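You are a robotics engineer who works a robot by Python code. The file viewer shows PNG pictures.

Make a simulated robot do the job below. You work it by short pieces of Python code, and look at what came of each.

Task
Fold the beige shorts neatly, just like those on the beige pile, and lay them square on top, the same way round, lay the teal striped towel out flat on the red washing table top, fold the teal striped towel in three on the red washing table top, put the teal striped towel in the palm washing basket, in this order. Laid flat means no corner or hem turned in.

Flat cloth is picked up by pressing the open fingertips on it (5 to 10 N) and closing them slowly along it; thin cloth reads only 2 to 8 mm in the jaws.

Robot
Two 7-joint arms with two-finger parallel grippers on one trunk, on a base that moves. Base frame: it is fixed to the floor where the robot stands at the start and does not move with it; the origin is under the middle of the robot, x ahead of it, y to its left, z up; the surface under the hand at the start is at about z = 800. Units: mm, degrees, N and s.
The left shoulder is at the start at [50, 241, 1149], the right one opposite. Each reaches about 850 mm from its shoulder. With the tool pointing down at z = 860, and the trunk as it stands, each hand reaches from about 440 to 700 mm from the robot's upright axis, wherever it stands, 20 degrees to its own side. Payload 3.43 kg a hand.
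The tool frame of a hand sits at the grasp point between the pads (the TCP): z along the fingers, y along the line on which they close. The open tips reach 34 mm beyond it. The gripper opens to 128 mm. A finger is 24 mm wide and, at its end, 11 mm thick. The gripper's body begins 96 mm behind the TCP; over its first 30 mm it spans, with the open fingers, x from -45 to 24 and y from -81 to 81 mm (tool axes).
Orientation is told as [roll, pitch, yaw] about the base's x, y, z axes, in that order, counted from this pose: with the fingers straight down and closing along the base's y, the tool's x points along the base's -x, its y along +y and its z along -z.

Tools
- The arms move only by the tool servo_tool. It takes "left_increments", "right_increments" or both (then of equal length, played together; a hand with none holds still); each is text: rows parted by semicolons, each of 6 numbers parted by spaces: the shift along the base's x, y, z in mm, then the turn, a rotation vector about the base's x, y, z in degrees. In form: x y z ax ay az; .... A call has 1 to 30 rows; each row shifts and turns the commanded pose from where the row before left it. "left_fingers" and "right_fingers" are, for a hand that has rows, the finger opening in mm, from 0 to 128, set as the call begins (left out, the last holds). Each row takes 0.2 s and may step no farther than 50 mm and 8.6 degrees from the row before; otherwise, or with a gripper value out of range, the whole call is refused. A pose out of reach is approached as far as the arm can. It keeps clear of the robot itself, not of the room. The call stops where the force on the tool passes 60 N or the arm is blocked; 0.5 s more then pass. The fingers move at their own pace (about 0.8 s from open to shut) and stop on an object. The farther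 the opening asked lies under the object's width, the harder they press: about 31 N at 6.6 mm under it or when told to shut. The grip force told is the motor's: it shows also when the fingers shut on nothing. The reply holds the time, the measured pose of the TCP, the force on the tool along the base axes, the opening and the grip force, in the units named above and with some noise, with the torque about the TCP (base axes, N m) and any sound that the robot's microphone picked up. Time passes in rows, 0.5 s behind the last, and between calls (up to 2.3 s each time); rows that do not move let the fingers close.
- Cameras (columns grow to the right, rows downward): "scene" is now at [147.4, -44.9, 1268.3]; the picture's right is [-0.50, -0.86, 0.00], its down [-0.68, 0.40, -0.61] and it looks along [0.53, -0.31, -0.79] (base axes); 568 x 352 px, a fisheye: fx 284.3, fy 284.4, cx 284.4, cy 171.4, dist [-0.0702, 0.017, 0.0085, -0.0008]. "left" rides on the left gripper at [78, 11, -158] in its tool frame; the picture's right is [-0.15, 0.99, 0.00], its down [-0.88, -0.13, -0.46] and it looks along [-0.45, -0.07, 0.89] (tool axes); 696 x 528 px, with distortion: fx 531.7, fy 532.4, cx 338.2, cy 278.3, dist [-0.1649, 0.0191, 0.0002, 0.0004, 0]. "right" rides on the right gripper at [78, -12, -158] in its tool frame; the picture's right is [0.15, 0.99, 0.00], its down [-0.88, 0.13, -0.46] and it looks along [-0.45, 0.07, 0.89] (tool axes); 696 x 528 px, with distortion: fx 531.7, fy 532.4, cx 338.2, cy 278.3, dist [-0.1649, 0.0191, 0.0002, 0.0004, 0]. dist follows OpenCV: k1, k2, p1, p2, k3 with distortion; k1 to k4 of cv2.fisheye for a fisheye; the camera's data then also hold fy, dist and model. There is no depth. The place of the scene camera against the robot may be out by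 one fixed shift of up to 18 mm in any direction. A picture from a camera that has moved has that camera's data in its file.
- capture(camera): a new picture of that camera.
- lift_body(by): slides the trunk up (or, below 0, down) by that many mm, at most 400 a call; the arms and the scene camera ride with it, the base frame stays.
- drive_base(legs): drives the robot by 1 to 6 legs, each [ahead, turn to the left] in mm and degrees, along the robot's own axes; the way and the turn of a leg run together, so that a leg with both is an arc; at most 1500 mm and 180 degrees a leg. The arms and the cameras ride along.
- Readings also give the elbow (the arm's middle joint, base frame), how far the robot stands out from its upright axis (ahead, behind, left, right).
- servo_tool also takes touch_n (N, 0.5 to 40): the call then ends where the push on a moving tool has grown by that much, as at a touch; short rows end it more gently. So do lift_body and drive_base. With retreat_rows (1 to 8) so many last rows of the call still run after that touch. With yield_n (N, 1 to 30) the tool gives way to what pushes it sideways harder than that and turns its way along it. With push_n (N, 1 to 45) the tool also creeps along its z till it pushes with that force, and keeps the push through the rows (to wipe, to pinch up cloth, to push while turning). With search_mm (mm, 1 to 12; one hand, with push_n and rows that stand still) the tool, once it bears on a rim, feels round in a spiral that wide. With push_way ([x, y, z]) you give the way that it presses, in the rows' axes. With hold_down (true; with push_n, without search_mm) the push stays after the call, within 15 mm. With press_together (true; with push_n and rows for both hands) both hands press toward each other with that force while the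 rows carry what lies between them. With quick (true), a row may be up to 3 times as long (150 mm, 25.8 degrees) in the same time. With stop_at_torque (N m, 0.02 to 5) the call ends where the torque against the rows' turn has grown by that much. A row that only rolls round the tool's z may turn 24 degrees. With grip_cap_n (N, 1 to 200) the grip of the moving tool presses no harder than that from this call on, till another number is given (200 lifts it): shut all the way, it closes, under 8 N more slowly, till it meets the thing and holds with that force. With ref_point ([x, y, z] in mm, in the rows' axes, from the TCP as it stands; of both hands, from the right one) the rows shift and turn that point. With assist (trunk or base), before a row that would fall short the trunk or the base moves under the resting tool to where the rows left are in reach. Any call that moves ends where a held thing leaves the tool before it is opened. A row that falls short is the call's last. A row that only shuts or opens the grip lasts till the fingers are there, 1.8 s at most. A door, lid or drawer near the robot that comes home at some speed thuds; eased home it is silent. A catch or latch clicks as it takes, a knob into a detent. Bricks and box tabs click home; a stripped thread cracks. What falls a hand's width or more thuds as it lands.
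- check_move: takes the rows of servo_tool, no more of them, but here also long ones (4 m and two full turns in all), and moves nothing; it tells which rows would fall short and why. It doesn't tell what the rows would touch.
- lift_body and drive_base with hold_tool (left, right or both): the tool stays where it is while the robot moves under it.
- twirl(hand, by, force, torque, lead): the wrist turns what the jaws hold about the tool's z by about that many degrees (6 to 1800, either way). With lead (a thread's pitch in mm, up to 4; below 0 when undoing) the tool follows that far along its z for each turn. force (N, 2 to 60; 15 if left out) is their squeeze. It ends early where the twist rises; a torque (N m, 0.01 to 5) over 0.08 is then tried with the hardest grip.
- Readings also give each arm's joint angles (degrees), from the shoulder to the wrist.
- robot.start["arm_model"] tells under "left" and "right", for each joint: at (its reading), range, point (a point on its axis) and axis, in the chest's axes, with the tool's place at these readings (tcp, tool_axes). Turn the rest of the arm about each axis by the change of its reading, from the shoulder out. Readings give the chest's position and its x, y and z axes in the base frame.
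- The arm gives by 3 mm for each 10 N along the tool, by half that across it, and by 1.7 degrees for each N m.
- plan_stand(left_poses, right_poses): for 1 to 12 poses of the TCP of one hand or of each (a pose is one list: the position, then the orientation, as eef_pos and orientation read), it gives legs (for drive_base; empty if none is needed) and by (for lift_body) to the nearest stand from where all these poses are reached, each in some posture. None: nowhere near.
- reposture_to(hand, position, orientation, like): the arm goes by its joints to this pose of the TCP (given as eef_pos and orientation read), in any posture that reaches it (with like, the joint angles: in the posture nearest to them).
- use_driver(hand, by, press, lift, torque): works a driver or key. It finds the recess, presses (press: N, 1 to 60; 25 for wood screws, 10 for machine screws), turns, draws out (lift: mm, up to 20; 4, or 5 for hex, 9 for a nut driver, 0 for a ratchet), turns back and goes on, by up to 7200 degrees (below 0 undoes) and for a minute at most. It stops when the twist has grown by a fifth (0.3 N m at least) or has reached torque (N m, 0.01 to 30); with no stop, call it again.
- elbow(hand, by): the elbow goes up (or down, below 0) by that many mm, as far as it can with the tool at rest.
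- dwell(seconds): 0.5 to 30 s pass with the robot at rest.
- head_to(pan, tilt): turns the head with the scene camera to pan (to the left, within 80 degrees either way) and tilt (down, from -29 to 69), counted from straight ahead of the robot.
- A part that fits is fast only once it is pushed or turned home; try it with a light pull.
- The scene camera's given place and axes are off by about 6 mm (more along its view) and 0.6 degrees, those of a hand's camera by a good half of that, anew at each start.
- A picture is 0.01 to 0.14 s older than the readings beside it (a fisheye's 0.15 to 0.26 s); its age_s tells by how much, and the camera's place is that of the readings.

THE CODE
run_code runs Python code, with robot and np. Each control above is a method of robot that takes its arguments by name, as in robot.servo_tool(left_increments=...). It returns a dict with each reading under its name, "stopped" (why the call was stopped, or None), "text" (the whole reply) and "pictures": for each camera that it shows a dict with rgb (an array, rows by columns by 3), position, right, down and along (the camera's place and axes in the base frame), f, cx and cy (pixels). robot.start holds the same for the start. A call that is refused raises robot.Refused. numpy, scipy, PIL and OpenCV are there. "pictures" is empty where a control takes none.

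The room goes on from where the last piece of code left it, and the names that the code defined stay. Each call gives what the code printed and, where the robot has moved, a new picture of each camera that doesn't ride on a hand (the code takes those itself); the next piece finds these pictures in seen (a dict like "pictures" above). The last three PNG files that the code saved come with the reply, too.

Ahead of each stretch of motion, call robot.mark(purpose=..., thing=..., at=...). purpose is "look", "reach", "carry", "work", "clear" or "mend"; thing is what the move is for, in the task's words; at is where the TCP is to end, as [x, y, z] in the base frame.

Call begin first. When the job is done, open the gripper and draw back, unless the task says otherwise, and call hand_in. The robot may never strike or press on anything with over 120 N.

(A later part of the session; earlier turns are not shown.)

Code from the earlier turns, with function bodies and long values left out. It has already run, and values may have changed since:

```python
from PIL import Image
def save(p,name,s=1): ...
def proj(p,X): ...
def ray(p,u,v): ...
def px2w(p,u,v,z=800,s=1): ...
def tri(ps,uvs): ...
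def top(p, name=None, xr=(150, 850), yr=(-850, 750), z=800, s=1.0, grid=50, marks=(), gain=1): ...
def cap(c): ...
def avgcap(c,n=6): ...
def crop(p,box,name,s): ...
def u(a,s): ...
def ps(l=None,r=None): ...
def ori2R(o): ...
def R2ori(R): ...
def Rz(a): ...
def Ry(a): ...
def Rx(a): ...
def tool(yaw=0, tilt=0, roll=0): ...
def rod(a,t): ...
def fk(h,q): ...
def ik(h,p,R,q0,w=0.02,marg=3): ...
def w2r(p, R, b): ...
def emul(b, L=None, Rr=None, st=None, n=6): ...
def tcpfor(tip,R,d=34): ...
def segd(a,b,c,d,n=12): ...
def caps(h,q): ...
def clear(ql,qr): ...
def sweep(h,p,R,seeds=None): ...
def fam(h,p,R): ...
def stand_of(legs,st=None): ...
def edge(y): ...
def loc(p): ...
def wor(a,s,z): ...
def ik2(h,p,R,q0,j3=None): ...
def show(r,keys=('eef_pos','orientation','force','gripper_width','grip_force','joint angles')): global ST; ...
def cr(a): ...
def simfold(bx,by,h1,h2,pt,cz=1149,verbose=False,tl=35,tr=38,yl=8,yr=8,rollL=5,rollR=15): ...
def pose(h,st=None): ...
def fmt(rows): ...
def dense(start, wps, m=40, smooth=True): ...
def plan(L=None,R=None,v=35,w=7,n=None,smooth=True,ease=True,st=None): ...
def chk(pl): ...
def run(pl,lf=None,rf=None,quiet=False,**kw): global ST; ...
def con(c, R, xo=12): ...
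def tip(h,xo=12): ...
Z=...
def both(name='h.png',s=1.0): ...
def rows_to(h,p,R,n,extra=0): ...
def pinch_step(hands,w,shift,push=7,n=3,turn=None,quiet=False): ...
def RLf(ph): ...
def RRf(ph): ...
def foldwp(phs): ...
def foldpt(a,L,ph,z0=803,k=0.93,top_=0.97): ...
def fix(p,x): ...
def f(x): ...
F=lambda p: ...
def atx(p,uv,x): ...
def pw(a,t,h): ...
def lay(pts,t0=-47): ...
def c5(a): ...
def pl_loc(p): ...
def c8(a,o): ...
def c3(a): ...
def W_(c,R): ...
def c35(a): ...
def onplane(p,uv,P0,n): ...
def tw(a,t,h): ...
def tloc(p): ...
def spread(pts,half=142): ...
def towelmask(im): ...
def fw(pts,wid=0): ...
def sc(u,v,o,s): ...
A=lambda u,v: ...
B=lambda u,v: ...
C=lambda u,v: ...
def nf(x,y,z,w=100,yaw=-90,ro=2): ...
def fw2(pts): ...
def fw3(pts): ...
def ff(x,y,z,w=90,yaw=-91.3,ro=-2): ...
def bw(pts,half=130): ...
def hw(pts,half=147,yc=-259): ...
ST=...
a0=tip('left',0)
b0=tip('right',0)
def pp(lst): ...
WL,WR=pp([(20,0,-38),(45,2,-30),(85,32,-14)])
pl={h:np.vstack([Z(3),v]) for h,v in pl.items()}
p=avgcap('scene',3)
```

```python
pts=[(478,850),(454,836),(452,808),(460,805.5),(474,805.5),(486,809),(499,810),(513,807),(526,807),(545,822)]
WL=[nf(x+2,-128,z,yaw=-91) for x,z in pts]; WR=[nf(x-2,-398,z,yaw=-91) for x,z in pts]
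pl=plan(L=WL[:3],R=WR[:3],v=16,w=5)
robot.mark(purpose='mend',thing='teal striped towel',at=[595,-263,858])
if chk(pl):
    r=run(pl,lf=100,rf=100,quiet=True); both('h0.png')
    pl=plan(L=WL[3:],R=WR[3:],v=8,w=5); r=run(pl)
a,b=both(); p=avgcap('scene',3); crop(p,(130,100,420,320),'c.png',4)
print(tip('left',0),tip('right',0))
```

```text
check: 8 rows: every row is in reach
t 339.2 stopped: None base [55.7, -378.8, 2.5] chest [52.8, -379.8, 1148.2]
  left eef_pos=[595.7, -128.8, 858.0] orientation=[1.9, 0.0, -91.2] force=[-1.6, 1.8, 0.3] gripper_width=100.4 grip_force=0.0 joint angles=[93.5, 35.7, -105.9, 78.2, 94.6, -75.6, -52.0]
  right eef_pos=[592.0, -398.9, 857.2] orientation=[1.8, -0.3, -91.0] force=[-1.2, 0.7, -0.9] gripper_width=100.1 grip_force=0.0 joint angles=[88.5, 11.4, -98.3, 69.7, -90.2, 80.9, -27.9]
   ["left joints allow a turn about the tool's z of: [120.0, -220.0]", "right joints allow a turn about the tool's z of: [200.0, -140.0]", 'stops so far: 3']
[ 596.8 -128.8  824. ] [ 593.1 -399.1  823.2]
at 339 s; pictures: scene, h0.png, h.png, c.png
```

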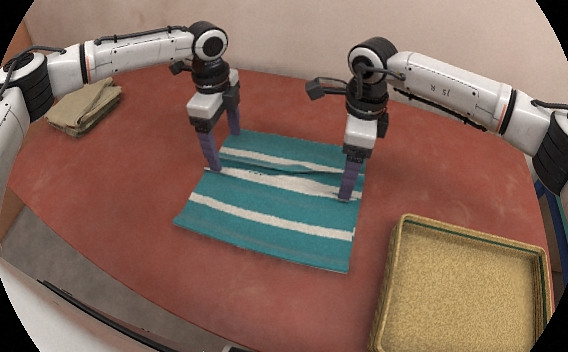

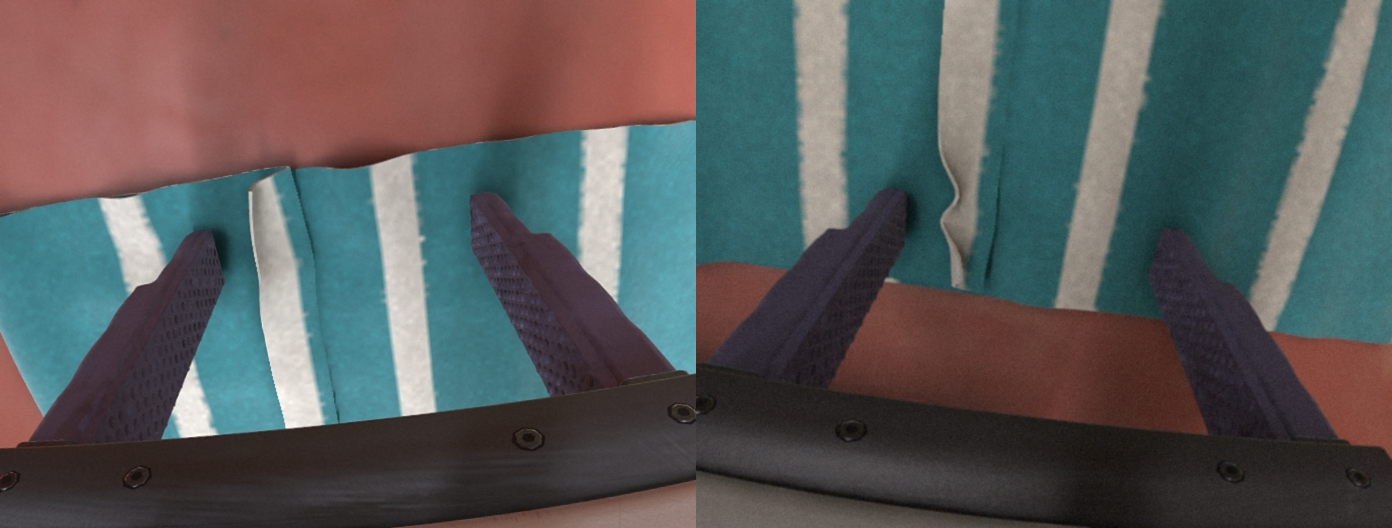

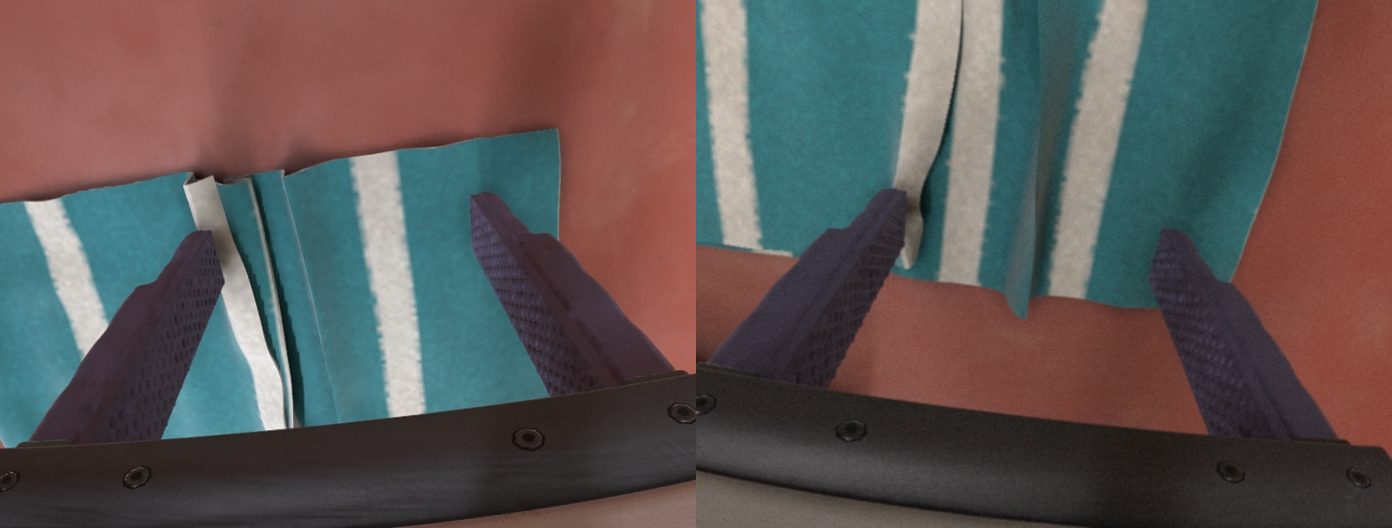

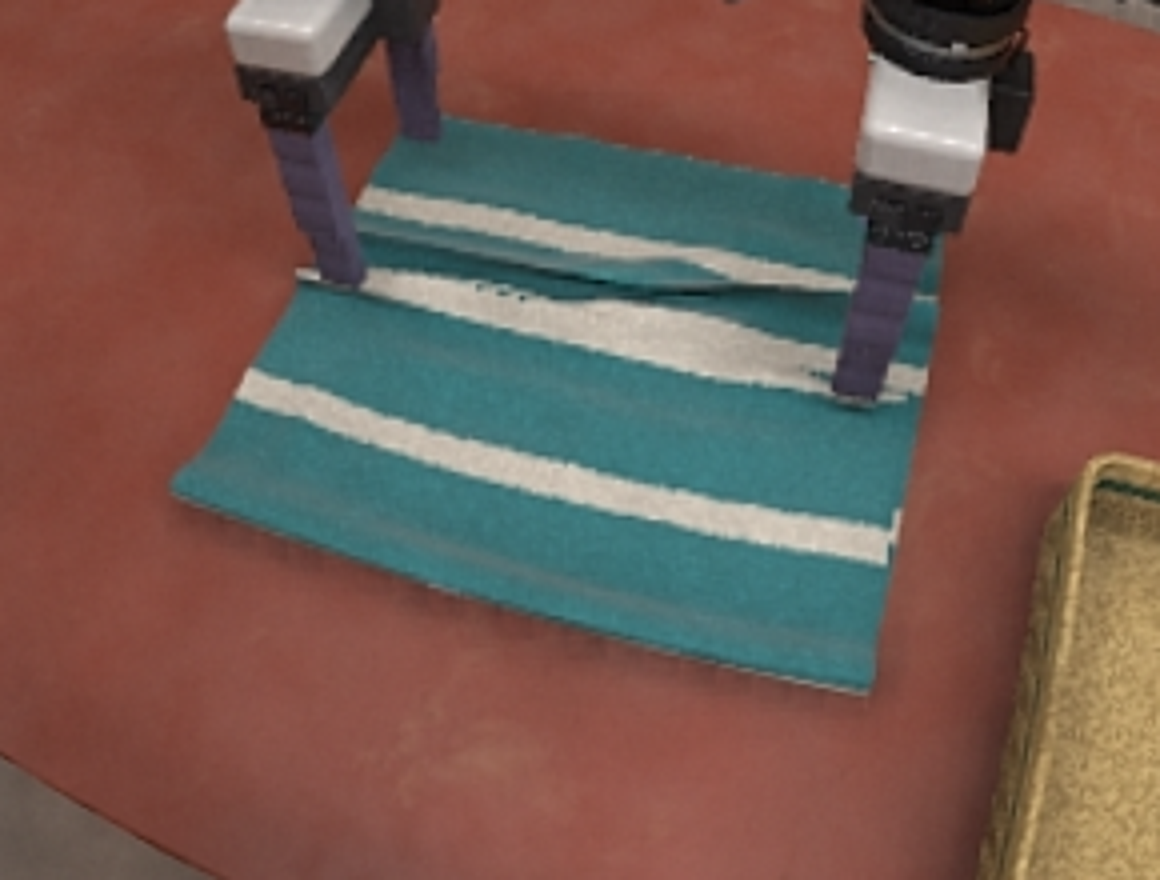

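```python
a=avgcap('left',4); b=avgcap('right',4); p=avgcap('scene',6); PF=F(p)
top(a,'c1.png',xr=(470,720),yr=(-230,-70),s=3.6,grid=20,z=805); top(b,'d1.png',xr=(470,720),yr=(-460,-300),s=3.6,grid=20,z=805,gain=1.3)
Image.fromarray(np.hstack([np.array(Image.open('c1.png')),np.array(Image.open('d1.png'))])).save('e.png')
top(PF,'t.png',xr=(330,750),yr=(-500,-40),s=2.2,z=803); crop(a,(150,130,430,430),'a.png',3.2)
```

```text
at 339 s; pictures: e.png, t.png, a.png
```

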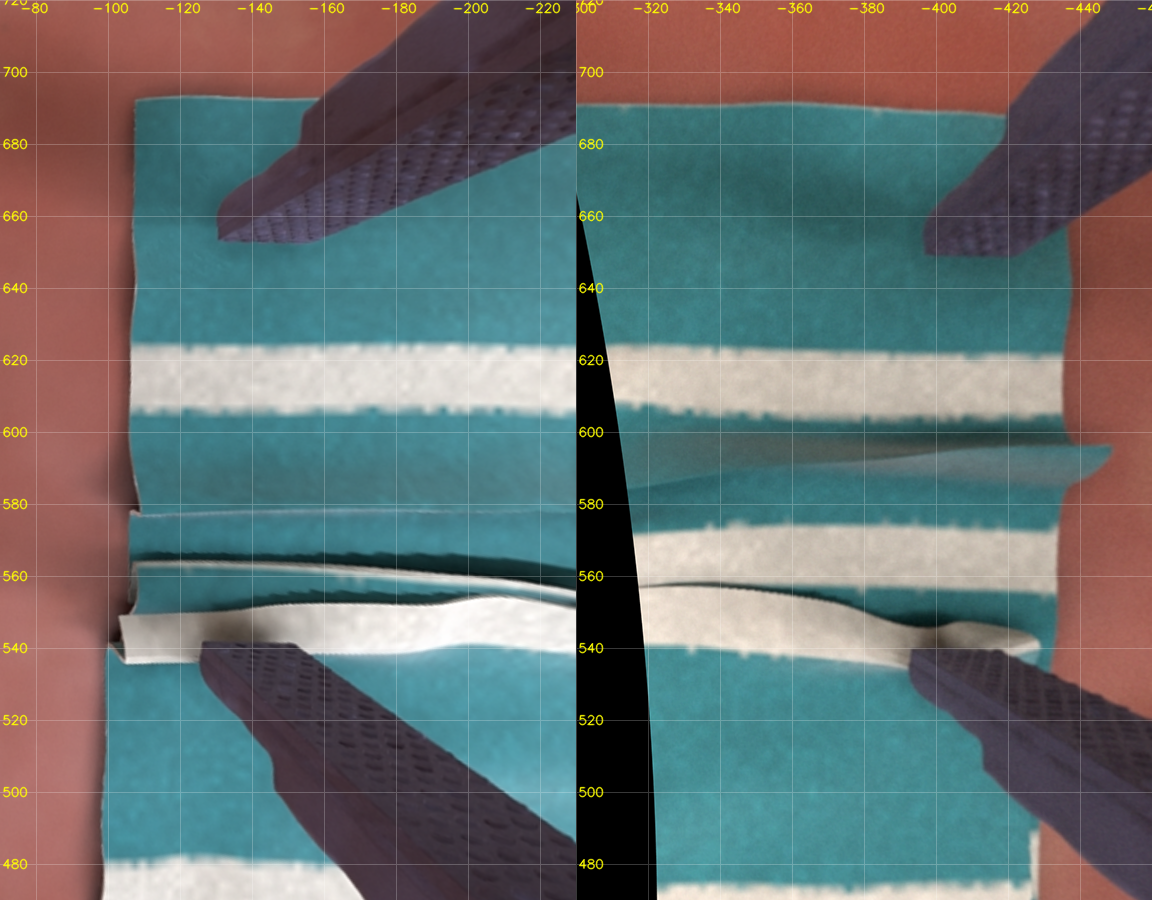

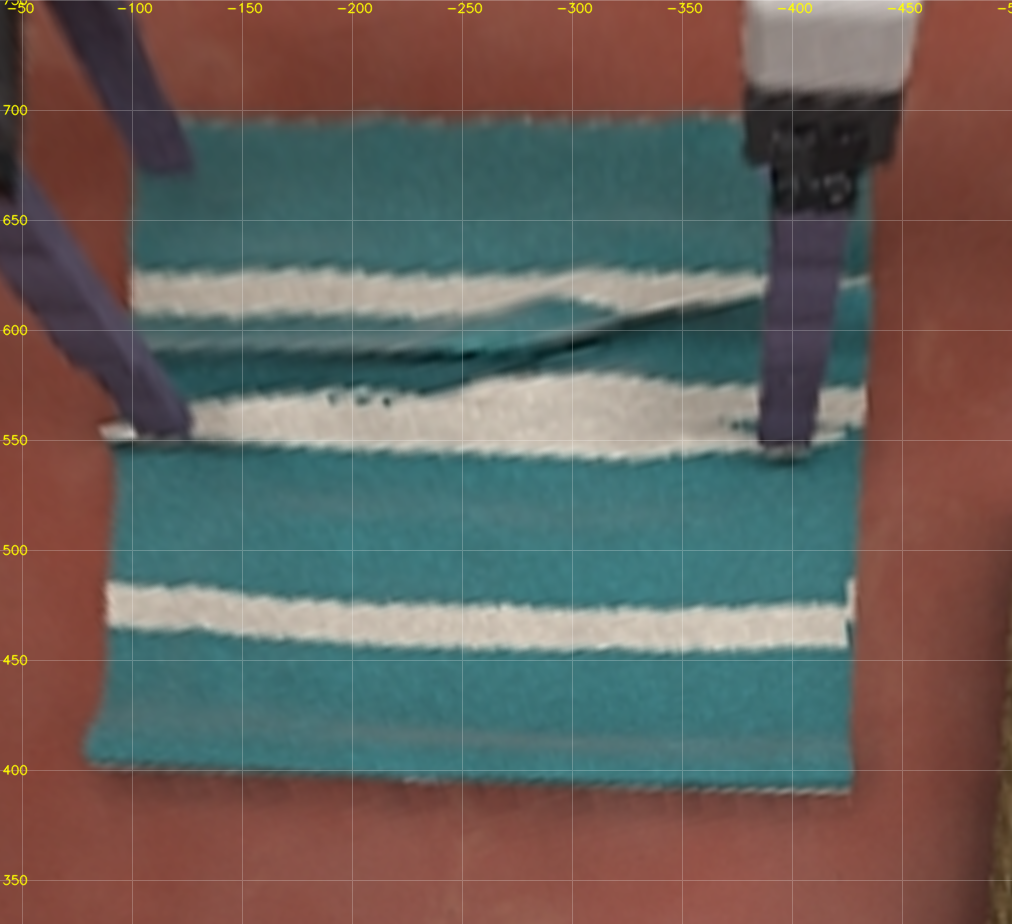

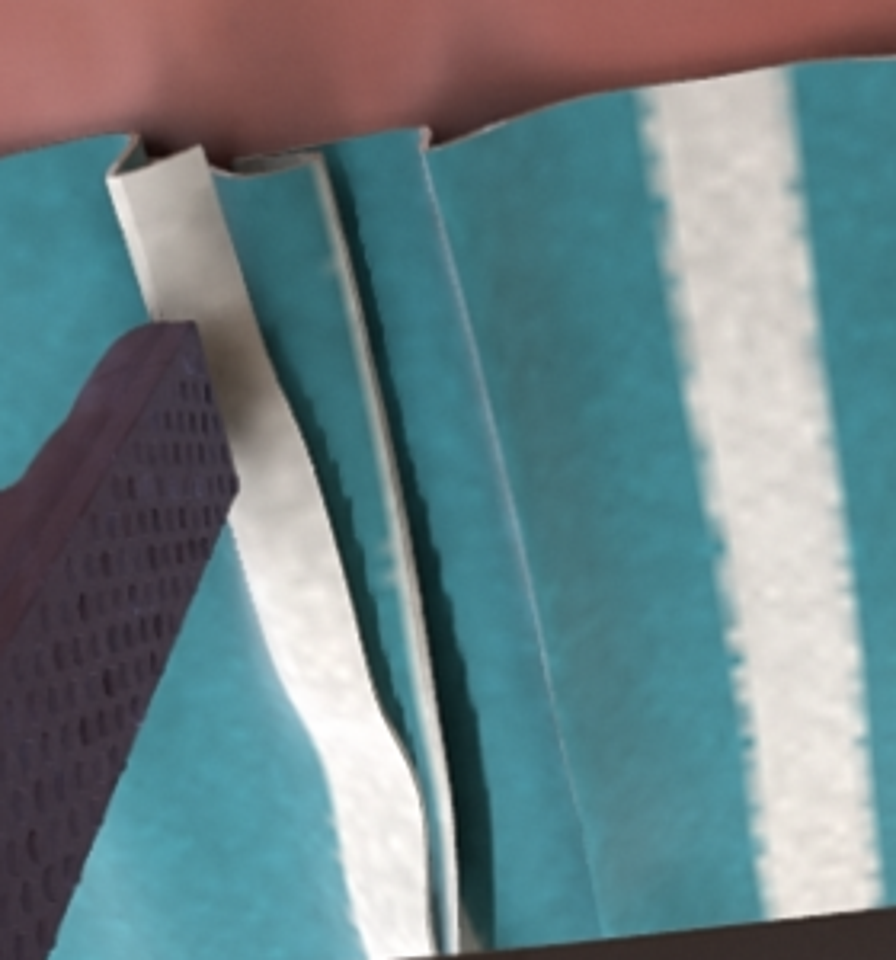

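```python
R=tool(-91,0,-1)
pl=plan(L=[W_([582,-142,838],R),W_([567,-156,830],R),W_([567,-157,808],R)],R=[W_([580,-388,838],R),W_([567,-377,830],R),W_([567,-376,808],R)],v=14,w=4)
robot.mark(purpose='mend',thing='teal striped towel',at=[535,-266,836])
if chk(pl):
    r=run(pl,lf=76,rf=76,quiet=True)
    r=run({'left':Z(6),'right':Z(6)},push_n=6,push_way=[0,0,-1]); print(tip('left',0),tip('right',0)); both('h0.png')
    r=pinch_step(['left','right'],98,-15,push=6,n=2,quiet=True)
    r=pinch_step(['left','right'],{'left':124,'right':118}['right'],-14,push=6,n=3)
    a,b=both(); p=avgcap('scene',3); crop(p,(130,100,420,320),'c.png',4)
```

```text
check: 6 rows: every row is in reach
t 342.2 stopped: None base [55.7, -378.8, 2.5] chest [51.6, -379.9, 1148.3]
  left eef_pos=[567.1, -157.2, 836.0] orientation=[-0.5, 0.2, -90.9] force=[0.1, 1.3, 5.1] gripper_width=76.2 grip_force=0.1 joint angles=[91.1, 34.4, -105.8, 82.6, 93.2, -75.6, -45.7]
  right eef_pos=[567.0, -375.3, 835.5] orientation=[-0.5, 0.0, -91.0] force=[-2.0, -1.1, 7.0] gripper_width=76.2 grip_force=0.0 joint angles=[86.0, 8.6, -98.7, 69.8, -90.0, 80.1, -25.1]
   ["left joints allow a turn about the tool's z of: [120.0, -220.0]", "right joints allow a turn about the tool's z of: [200.0, -140.0]", 'stops so far: 3']
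[ 566.8 -157.1  802. ] [ 566.7 -375.3  801.5]
t 344.0 stopped: None base [55.8, -378.8, 2.5] chest [52.0, -379.8, 1148.2]
  left eef_pos=[539.5, -157.2, 836.1] orientation=[-0.4, -0.2, -90.9] force=[1.4, 0.6, 3.3] gripper_width=118.6 grip_force=0.6 joint angles=[91.5, 38.4, -106.0, 90.9, 91.4, -75.1, -41.2]
  right eef_pos=[539.3, -374.5, 835.5] orientation=[-0.4, 0.0, -91.2] force=[-0.2, -0.8, 6.7] gripper_width=117.8 grip_force=0.0 joint angles=[86.4, 11.1, -99.1, 78.2, -91.1, 79.7, -18.8]
   ["left joints allow a turn about the tool's z of: [130.0, -210.0]", "right joints allow a turn about the tool's z of: [190.0, -150.0]", 'stops so far: 3']
at 344 s; pictures: scene, h0.png, h.png, c.png
```

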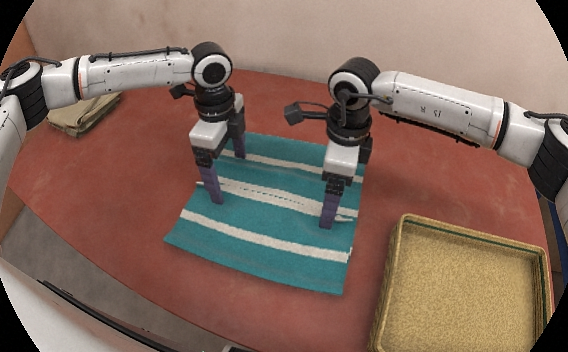

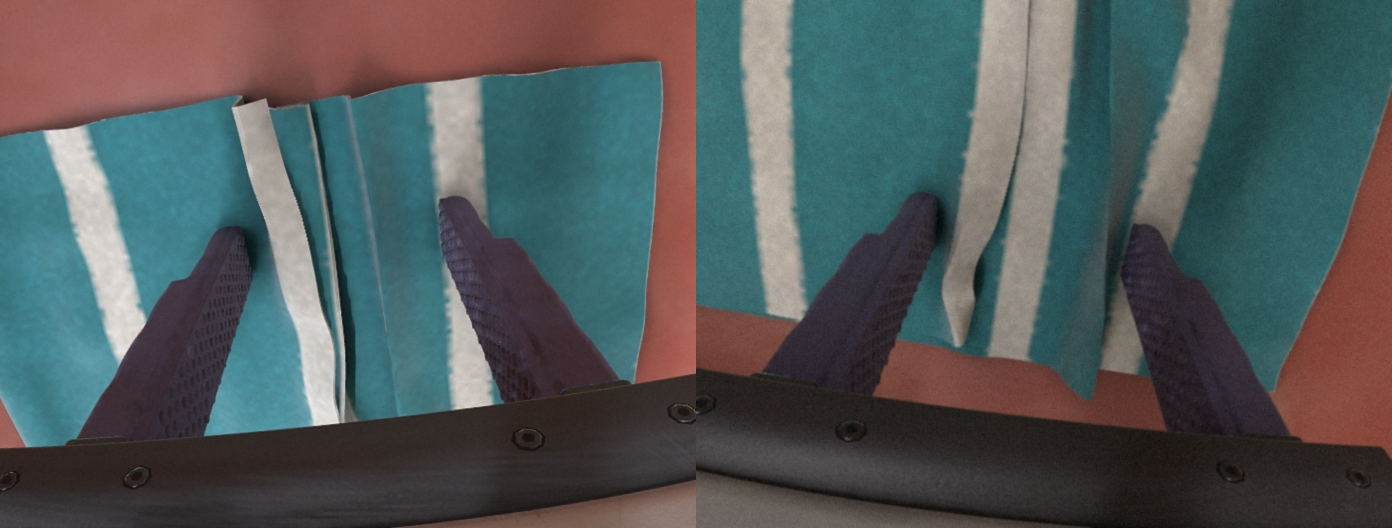

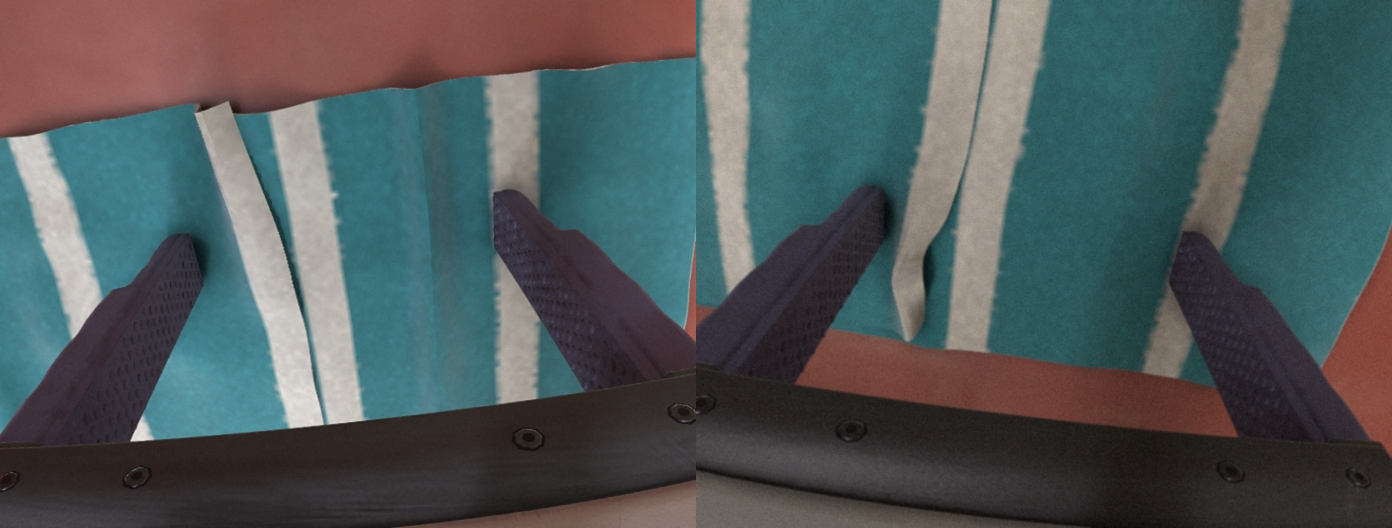

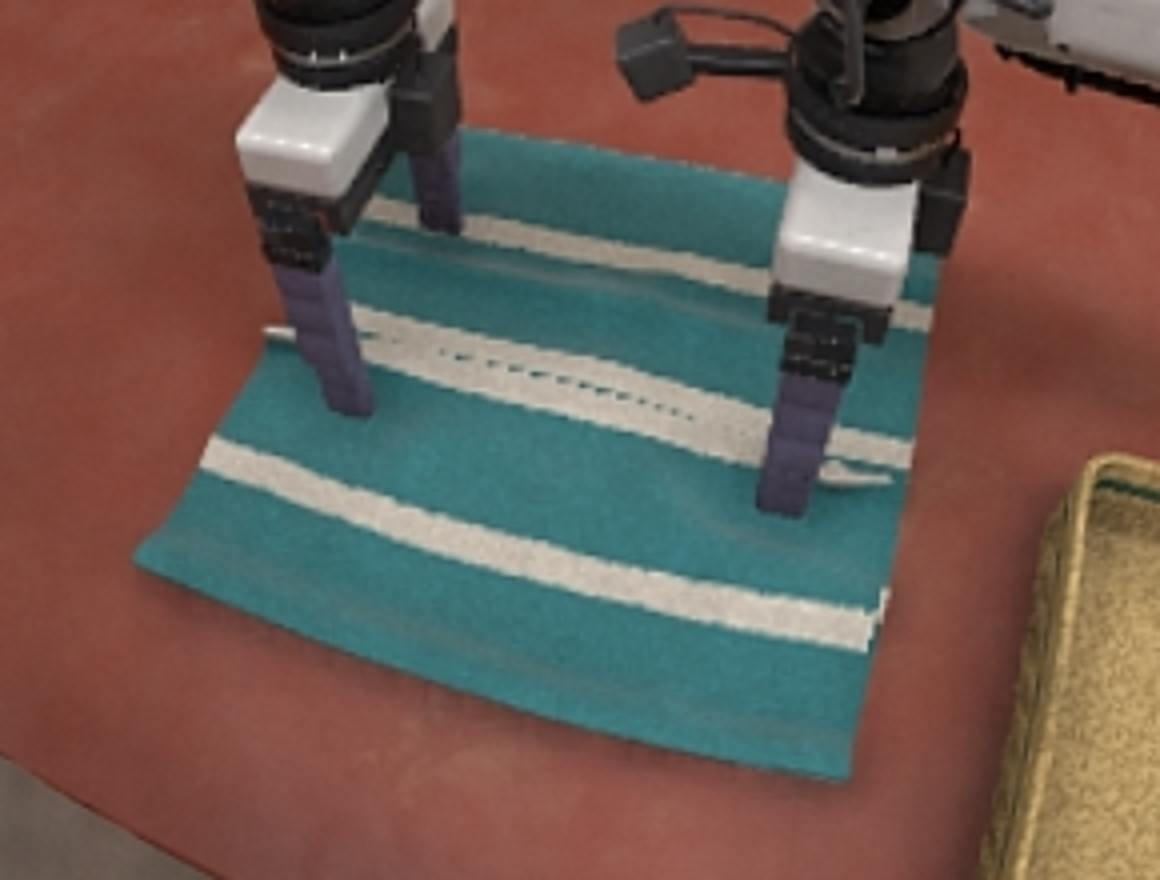

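```python
RL=tool(-91,0,-1.8); RR=tool(-91,-2,-1.5)
WL=[W_([541,-157,828],tool(-91,0,-1)),W_([600,-142,845],RL),W_([663,-123,828],RL),W_([668,-122,815],RL)]
WR=[W_([541,-375,828],tool(-91,0,-1)),W_([600,-395,845],RR),W_([660,-416,828],RR),W_([665,-417,815],RR)]
robot.mark(purpose='reach',thing='teal striped towel',at=[668,-270,840])
r=run(plan(L=WL[:1],R=WR[:1],v=14),quiet=True)
pl=plan(L=WL[1:],R=WR[1:],v=22,w=5)
if chk(pl):
    r=run(pl,lf=36,rf=36)
    a,b=both(); p=avgcap('scene',4)
    top(a,'c1.png',xr=(610,730),yr=(-180,-80),s=5.5,grid=10,z=803); top(b,'d1.png',xr=(610,730),yr=(-470,-370),s=5.5,grid=10,z=803,gain=1.3)
    Image.fromarray(np.hstack([np.array(Image.open('c1.png')),np.array(Image.open('d1.png'))])).save('e.png')
    top(F(p),'t.png',xr=(300,730),yr=(-500,-40),s=2.1,z=803)
    Image.open('h.png').copy().save('h.png'); Image.open('e.png').copy().save('e.png')
print(tip('left',0),tip('right',0))
```

```text
check: 8 rows: every row is in reach
t 347.1 stopped: None base [55.7, -378.8, 2.5] chest [52.7, -379.7, 1147.2]
  left eef_pos=[668.8, -121.9, 849.0] orientation=[-1.9, 0.0, -91.0] force=[1.0, 1.0, -0.1] gripper_width=36.4 grip_force=0.1 joint angles=[87.6, 17.9, -101.2, 39.2, 98.5, -82.5, -72.7]
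  right eef_pos=[664.9, -418.1, 848.5] orientation=[-1.7, 1.7, -91.1] force=[0.7, -0.1, -1.4] gripper_width=35.9 grip_force=0.0 joint angles=[85.2, 0.4, -95.2, 34.4, -86.0, 83.5, -52.6]
   ["left joints allow a turn about the tool's z of: [100.0, -240.0]", "right joints allow a turn about the tool's z of: [220.0, -120.0]", 'stops so far: 3']
[ 667.7 -121.9  815. ] [ 663.9 -417.1  814.5]
at 347 s; pictures: scene, t.png, h.png, e.png
```

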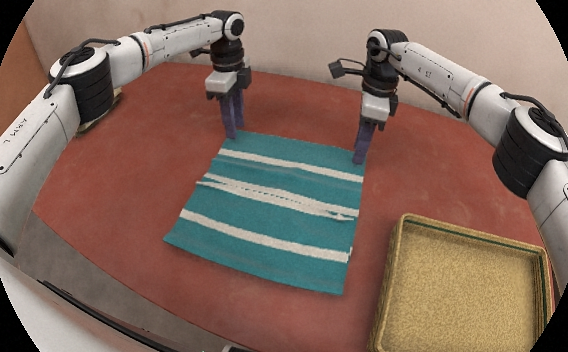

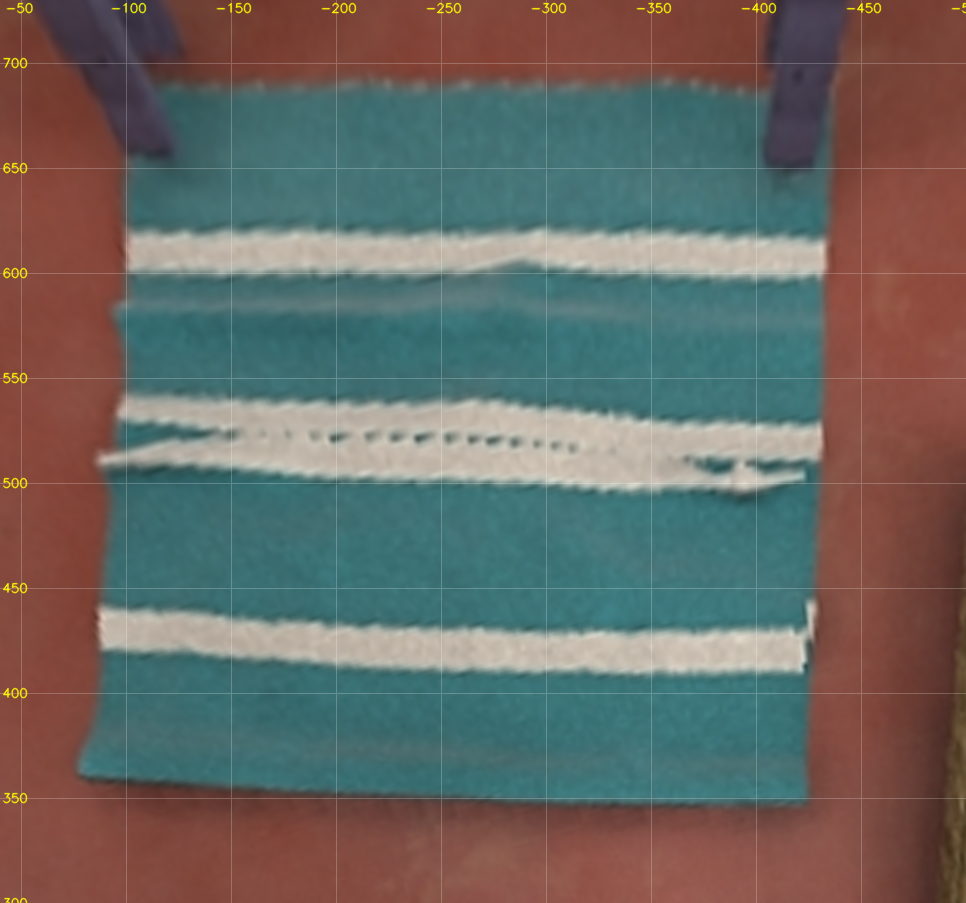

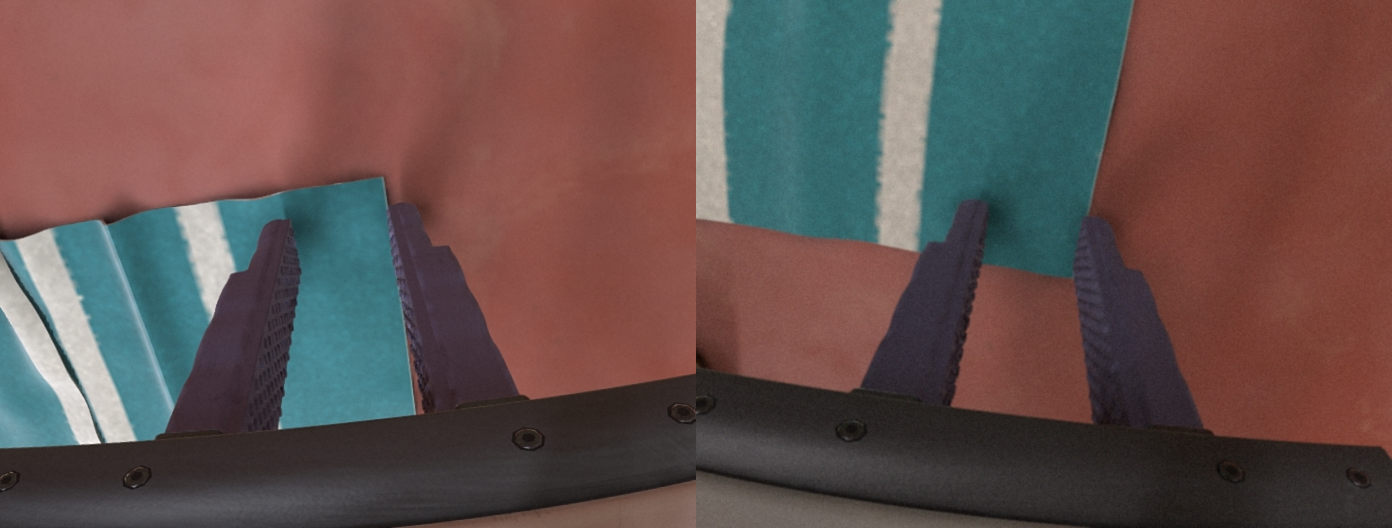

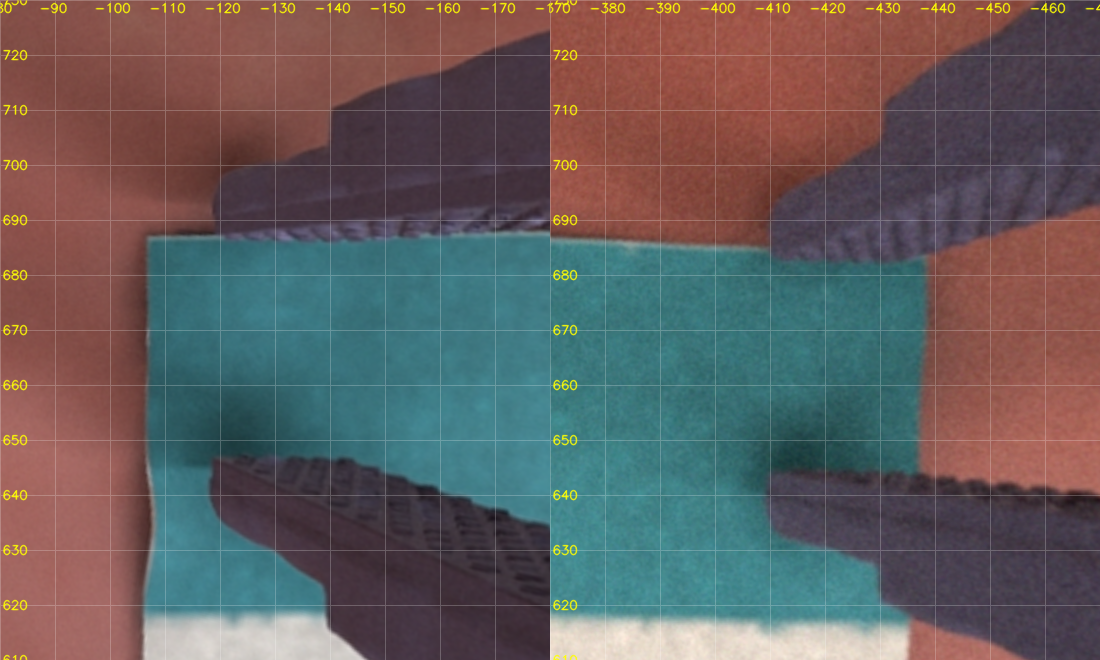

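```python
RL=tool(-91,0,-1.8); RR=tool(-91.5,-2.5,-1.5)
pl=plan(L=[W_([671,-123,807],RL)],R=[W_([669,-420,807],RR)],v=7,w=3)
if chk(pl):
    r=run(pl,quiet=True)
    r=run({'left':Z(6),'right':Z(6)},push_n=6,push_way=[0,0,-1],quiet=True)
    print(tip('left',0),tip('right',0))
    robot.mark(purpose='work',thing='teal striped towel',at=[370,-262,850])
    r=pinch_step(['left','right'],19,-8,push=6,n=2,quiet=True); both('h0.png')
    r=pinch_step(['left','right'],0,-8,push=6,n=3)
    tL1=tip('left',0); tR1=tip('right',0); print(tL1,tR1); both('h1.png')
    WL,WR=fw2([(-10,24,0,-2),(-42,68,6,-1),(-76,100,12,0)])
    pl=plan(L=WL,R=WR,v=18,w=5)
    if min(ST['left_gripper_width'],ST['right_gripper_width'])>0.8 and chk(pl):
        r=run(pl); a,b=both(); print(tip('left',0),tip('right',0))
```

```text
check: 2 rows: every row is in reach
[ 670.8 -122.7  800.7] [ 669.2 -419.9  801.2]
t 351.9 stopped: None base [55.7, -378.8, 2.5] chest [51.7, -379.9, 1147.2]
  left eef_pos=[656.8, -123.4, 835.1] orientation=[-1.8, 0.2, -90.8] force=[0.7, 0.3, 7.3] gripper_width=2.6 grip_force=31.0 joint angles=[86.5, 20.7, -101.0, 45.3, 96.9, -80.8, -69.1]
  right eef_pos=[655.5, -421.3, 835.5] orientation=[-1.4, 2.5, -91.1] force=[0.2, -0.1, 5.8] gripper_width=2.6 grip_force=22.3 joint angles=[84.1, 4.1, -95.4, 41.3, -86.6, 81.2, -49.4]
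   ["left joints allow a turn about the tool's z of: [100.0, -240.0]", "right joints allow a turn about the tool's z of: [220.0, -120.0]", 'stops so far: 3']
[ 655.7 -123.3  801.1] [ 654.7 -419.8  801.5]
check: 9 rows: every row is in reach
t 354.1 stopped: None base [55.7, -378.8, 2.5] chest [52.6, -379.6, 1147.4]
  left eef_pos=[571.9, -120.8, 930.4] orientation=[11.7, -0.4, -91.6] force=[1.0, 1.5, 0.8] gripper_width=2.6 grip_force=30.7 joint angles=[99.8, 47.2, -100.8, 97.4, 87.9, -77.2, -43.5]
  right eef_pos=[570.2, -418.3, 931.3] orientation=[12.1, 0.2, -91.6] force=[-0.3, -0.1, -0.4] gripper_width=2.6 grip_force=21.5 joint angles=[97.0, 20.8, -96.5, 91.4, -95.2, 82.5, -14.8]
   ["left joints allow a turn about the tool's z of: [120.0, -210.0]", "right joints allow a turn about the tool's z of: [190.0, -150.0]", 'stops so far: 3']
[ 578.8 -121.2  897.1] [ 577.3 -418.4  898.1]
at 354 s; pictures: scene, h0.png, h1.png, h.png
```

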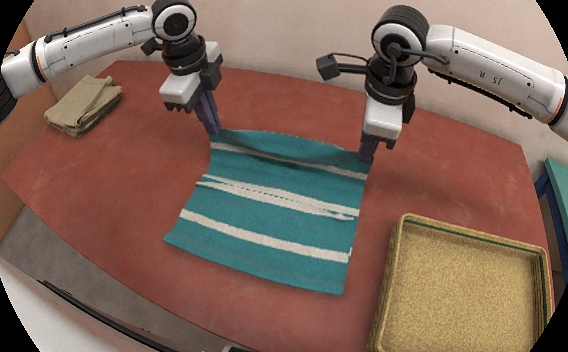

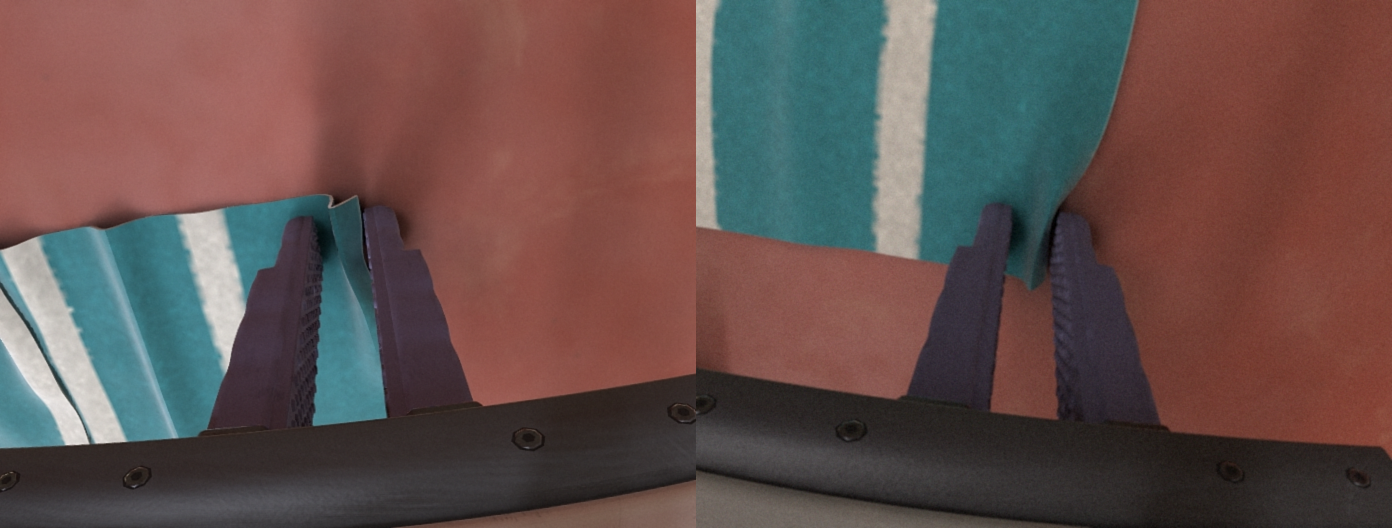

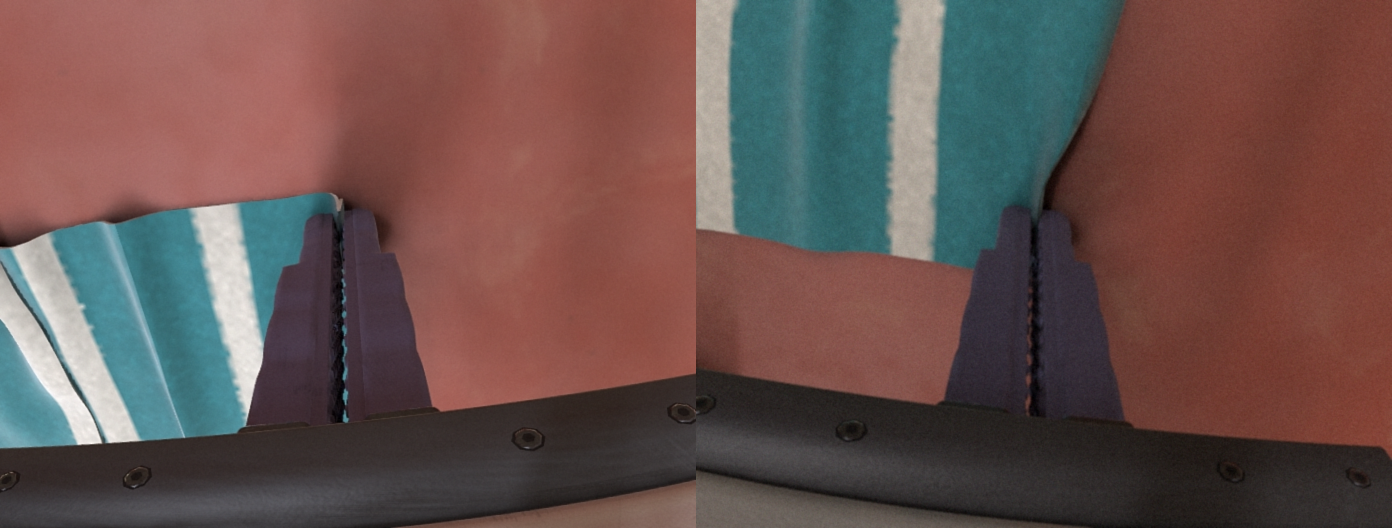

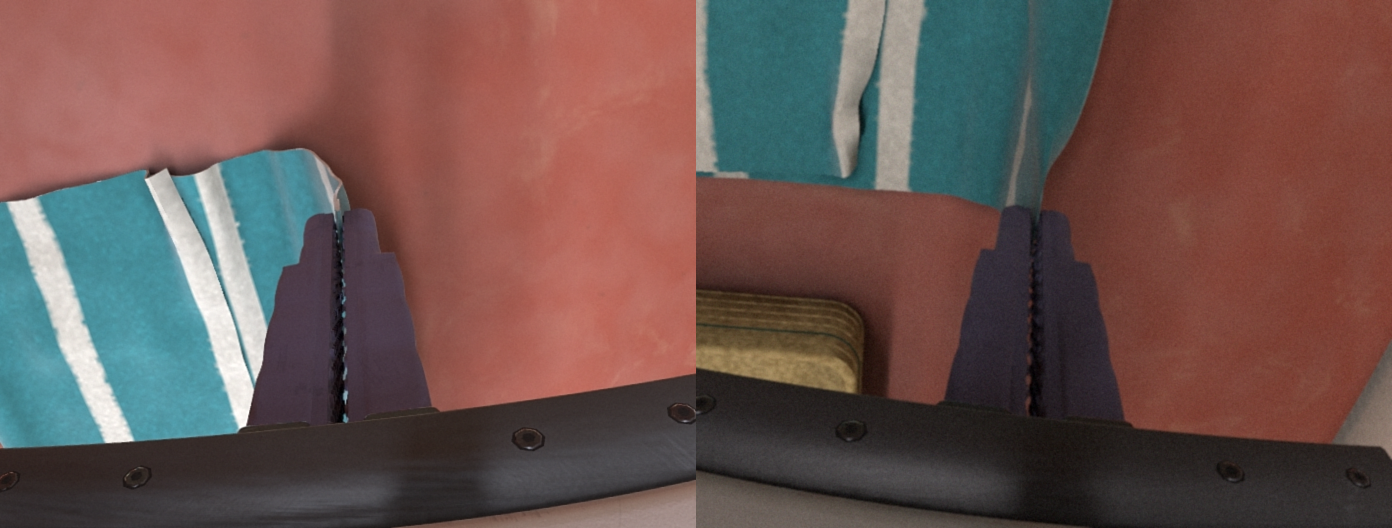

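```python
r=robot.drive_base(legs=[[-108,0]]); ST=r; show(r); print(tip('left',0),tip('right',0))
def fw3(pts):
    WL=[];WR=[]
    for x,z,ro in pts:
        R=tool(-91.8,0,ro)
        WL.append(W_([x+4,-112,z],R)); WR.append(W_([x-4,-408.5,z],R))
    return WL,WR
WL,WR=fw3([(440,873,30),(414,849,44),(398,832,54)])
pl=plan(L=WL,R=WR,v=18,w=6)
if chk(pl) and not r['stopped']:
    r=run(pl)
a,b=both(); p=avgcap('scene',3); crop(p,(100,60,450,320),'c.png',3)
top(F(p),'t.png',xr=(280,620),yr=(-520,-20),s=2,z=802)
print(tip('left',0),tip('right',0))
```

```text
t 355.4 stopped: None base [-55.5, -385.8, 2.6] chest [-57.9, -384.3, 1147.4]
  left eef_pos=[462.1, -126.7, 931.7] orientation=[12.3, -0.2, -91.7] force=[-0.2, 1.7, 0.8] gripper_width=2.6 grip_force=30.7 joint angles=[99.9, 47.4, -100.8, 98.0, 87.4, -77.0, -43.0]
  right eef_pos=[460.2, -423.9, 932.4] orientation=[12.2, 0.2, -91.7] force=[-1.9, 0.1, 0.1] gripper_width=2.6 grip_force=22.0 joint angles=[97.0, 20.9, -96.5, 91.4, -95.2, 82.4, -14.8]
   ['stops so far: 3']
[ 469.3 -127.   898.5] [ 467.4 -424.   899.2]
check: 9 rows: every row is in reach
t 358.2 stopped: None base [-55.4, -385.8, 2.6] chest [-55.5, -384.4, 1147.7]
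  left eef_pos=[375.5, -111.5, 850.6] orientation=[53.9, 0.0, -91.8] force=[0.4, 4.5, 2.3] gripper_width=2.6 grip_force=31.3 joint angles=[73.5, 71.5, -113.3, 137.7, -3.4, -61.7, 6.2]
  right eef_pos=[368.3, -408.3, 850.5] orientation=[53.9, 0.2, -91.7] force=[-1.3, 0.7, 1.7] gripper_width=2.6 grip_force=21.9 joint angles=[89.0, 6.7, -123.6, 124.0, -152.4, 99.5, 43.6]
   ["left joints allow a turn about the tool's z of: [190.0, -180.0]", "right joints allow a turn about the tool's z of: [140.0, -110.0]", 'stops so far: 3']
[ 403.  -112.4  830.6] [ 395.8 -409.   830.5]
at 358 s; pictures: scene, h.png, c.png, t.png
```

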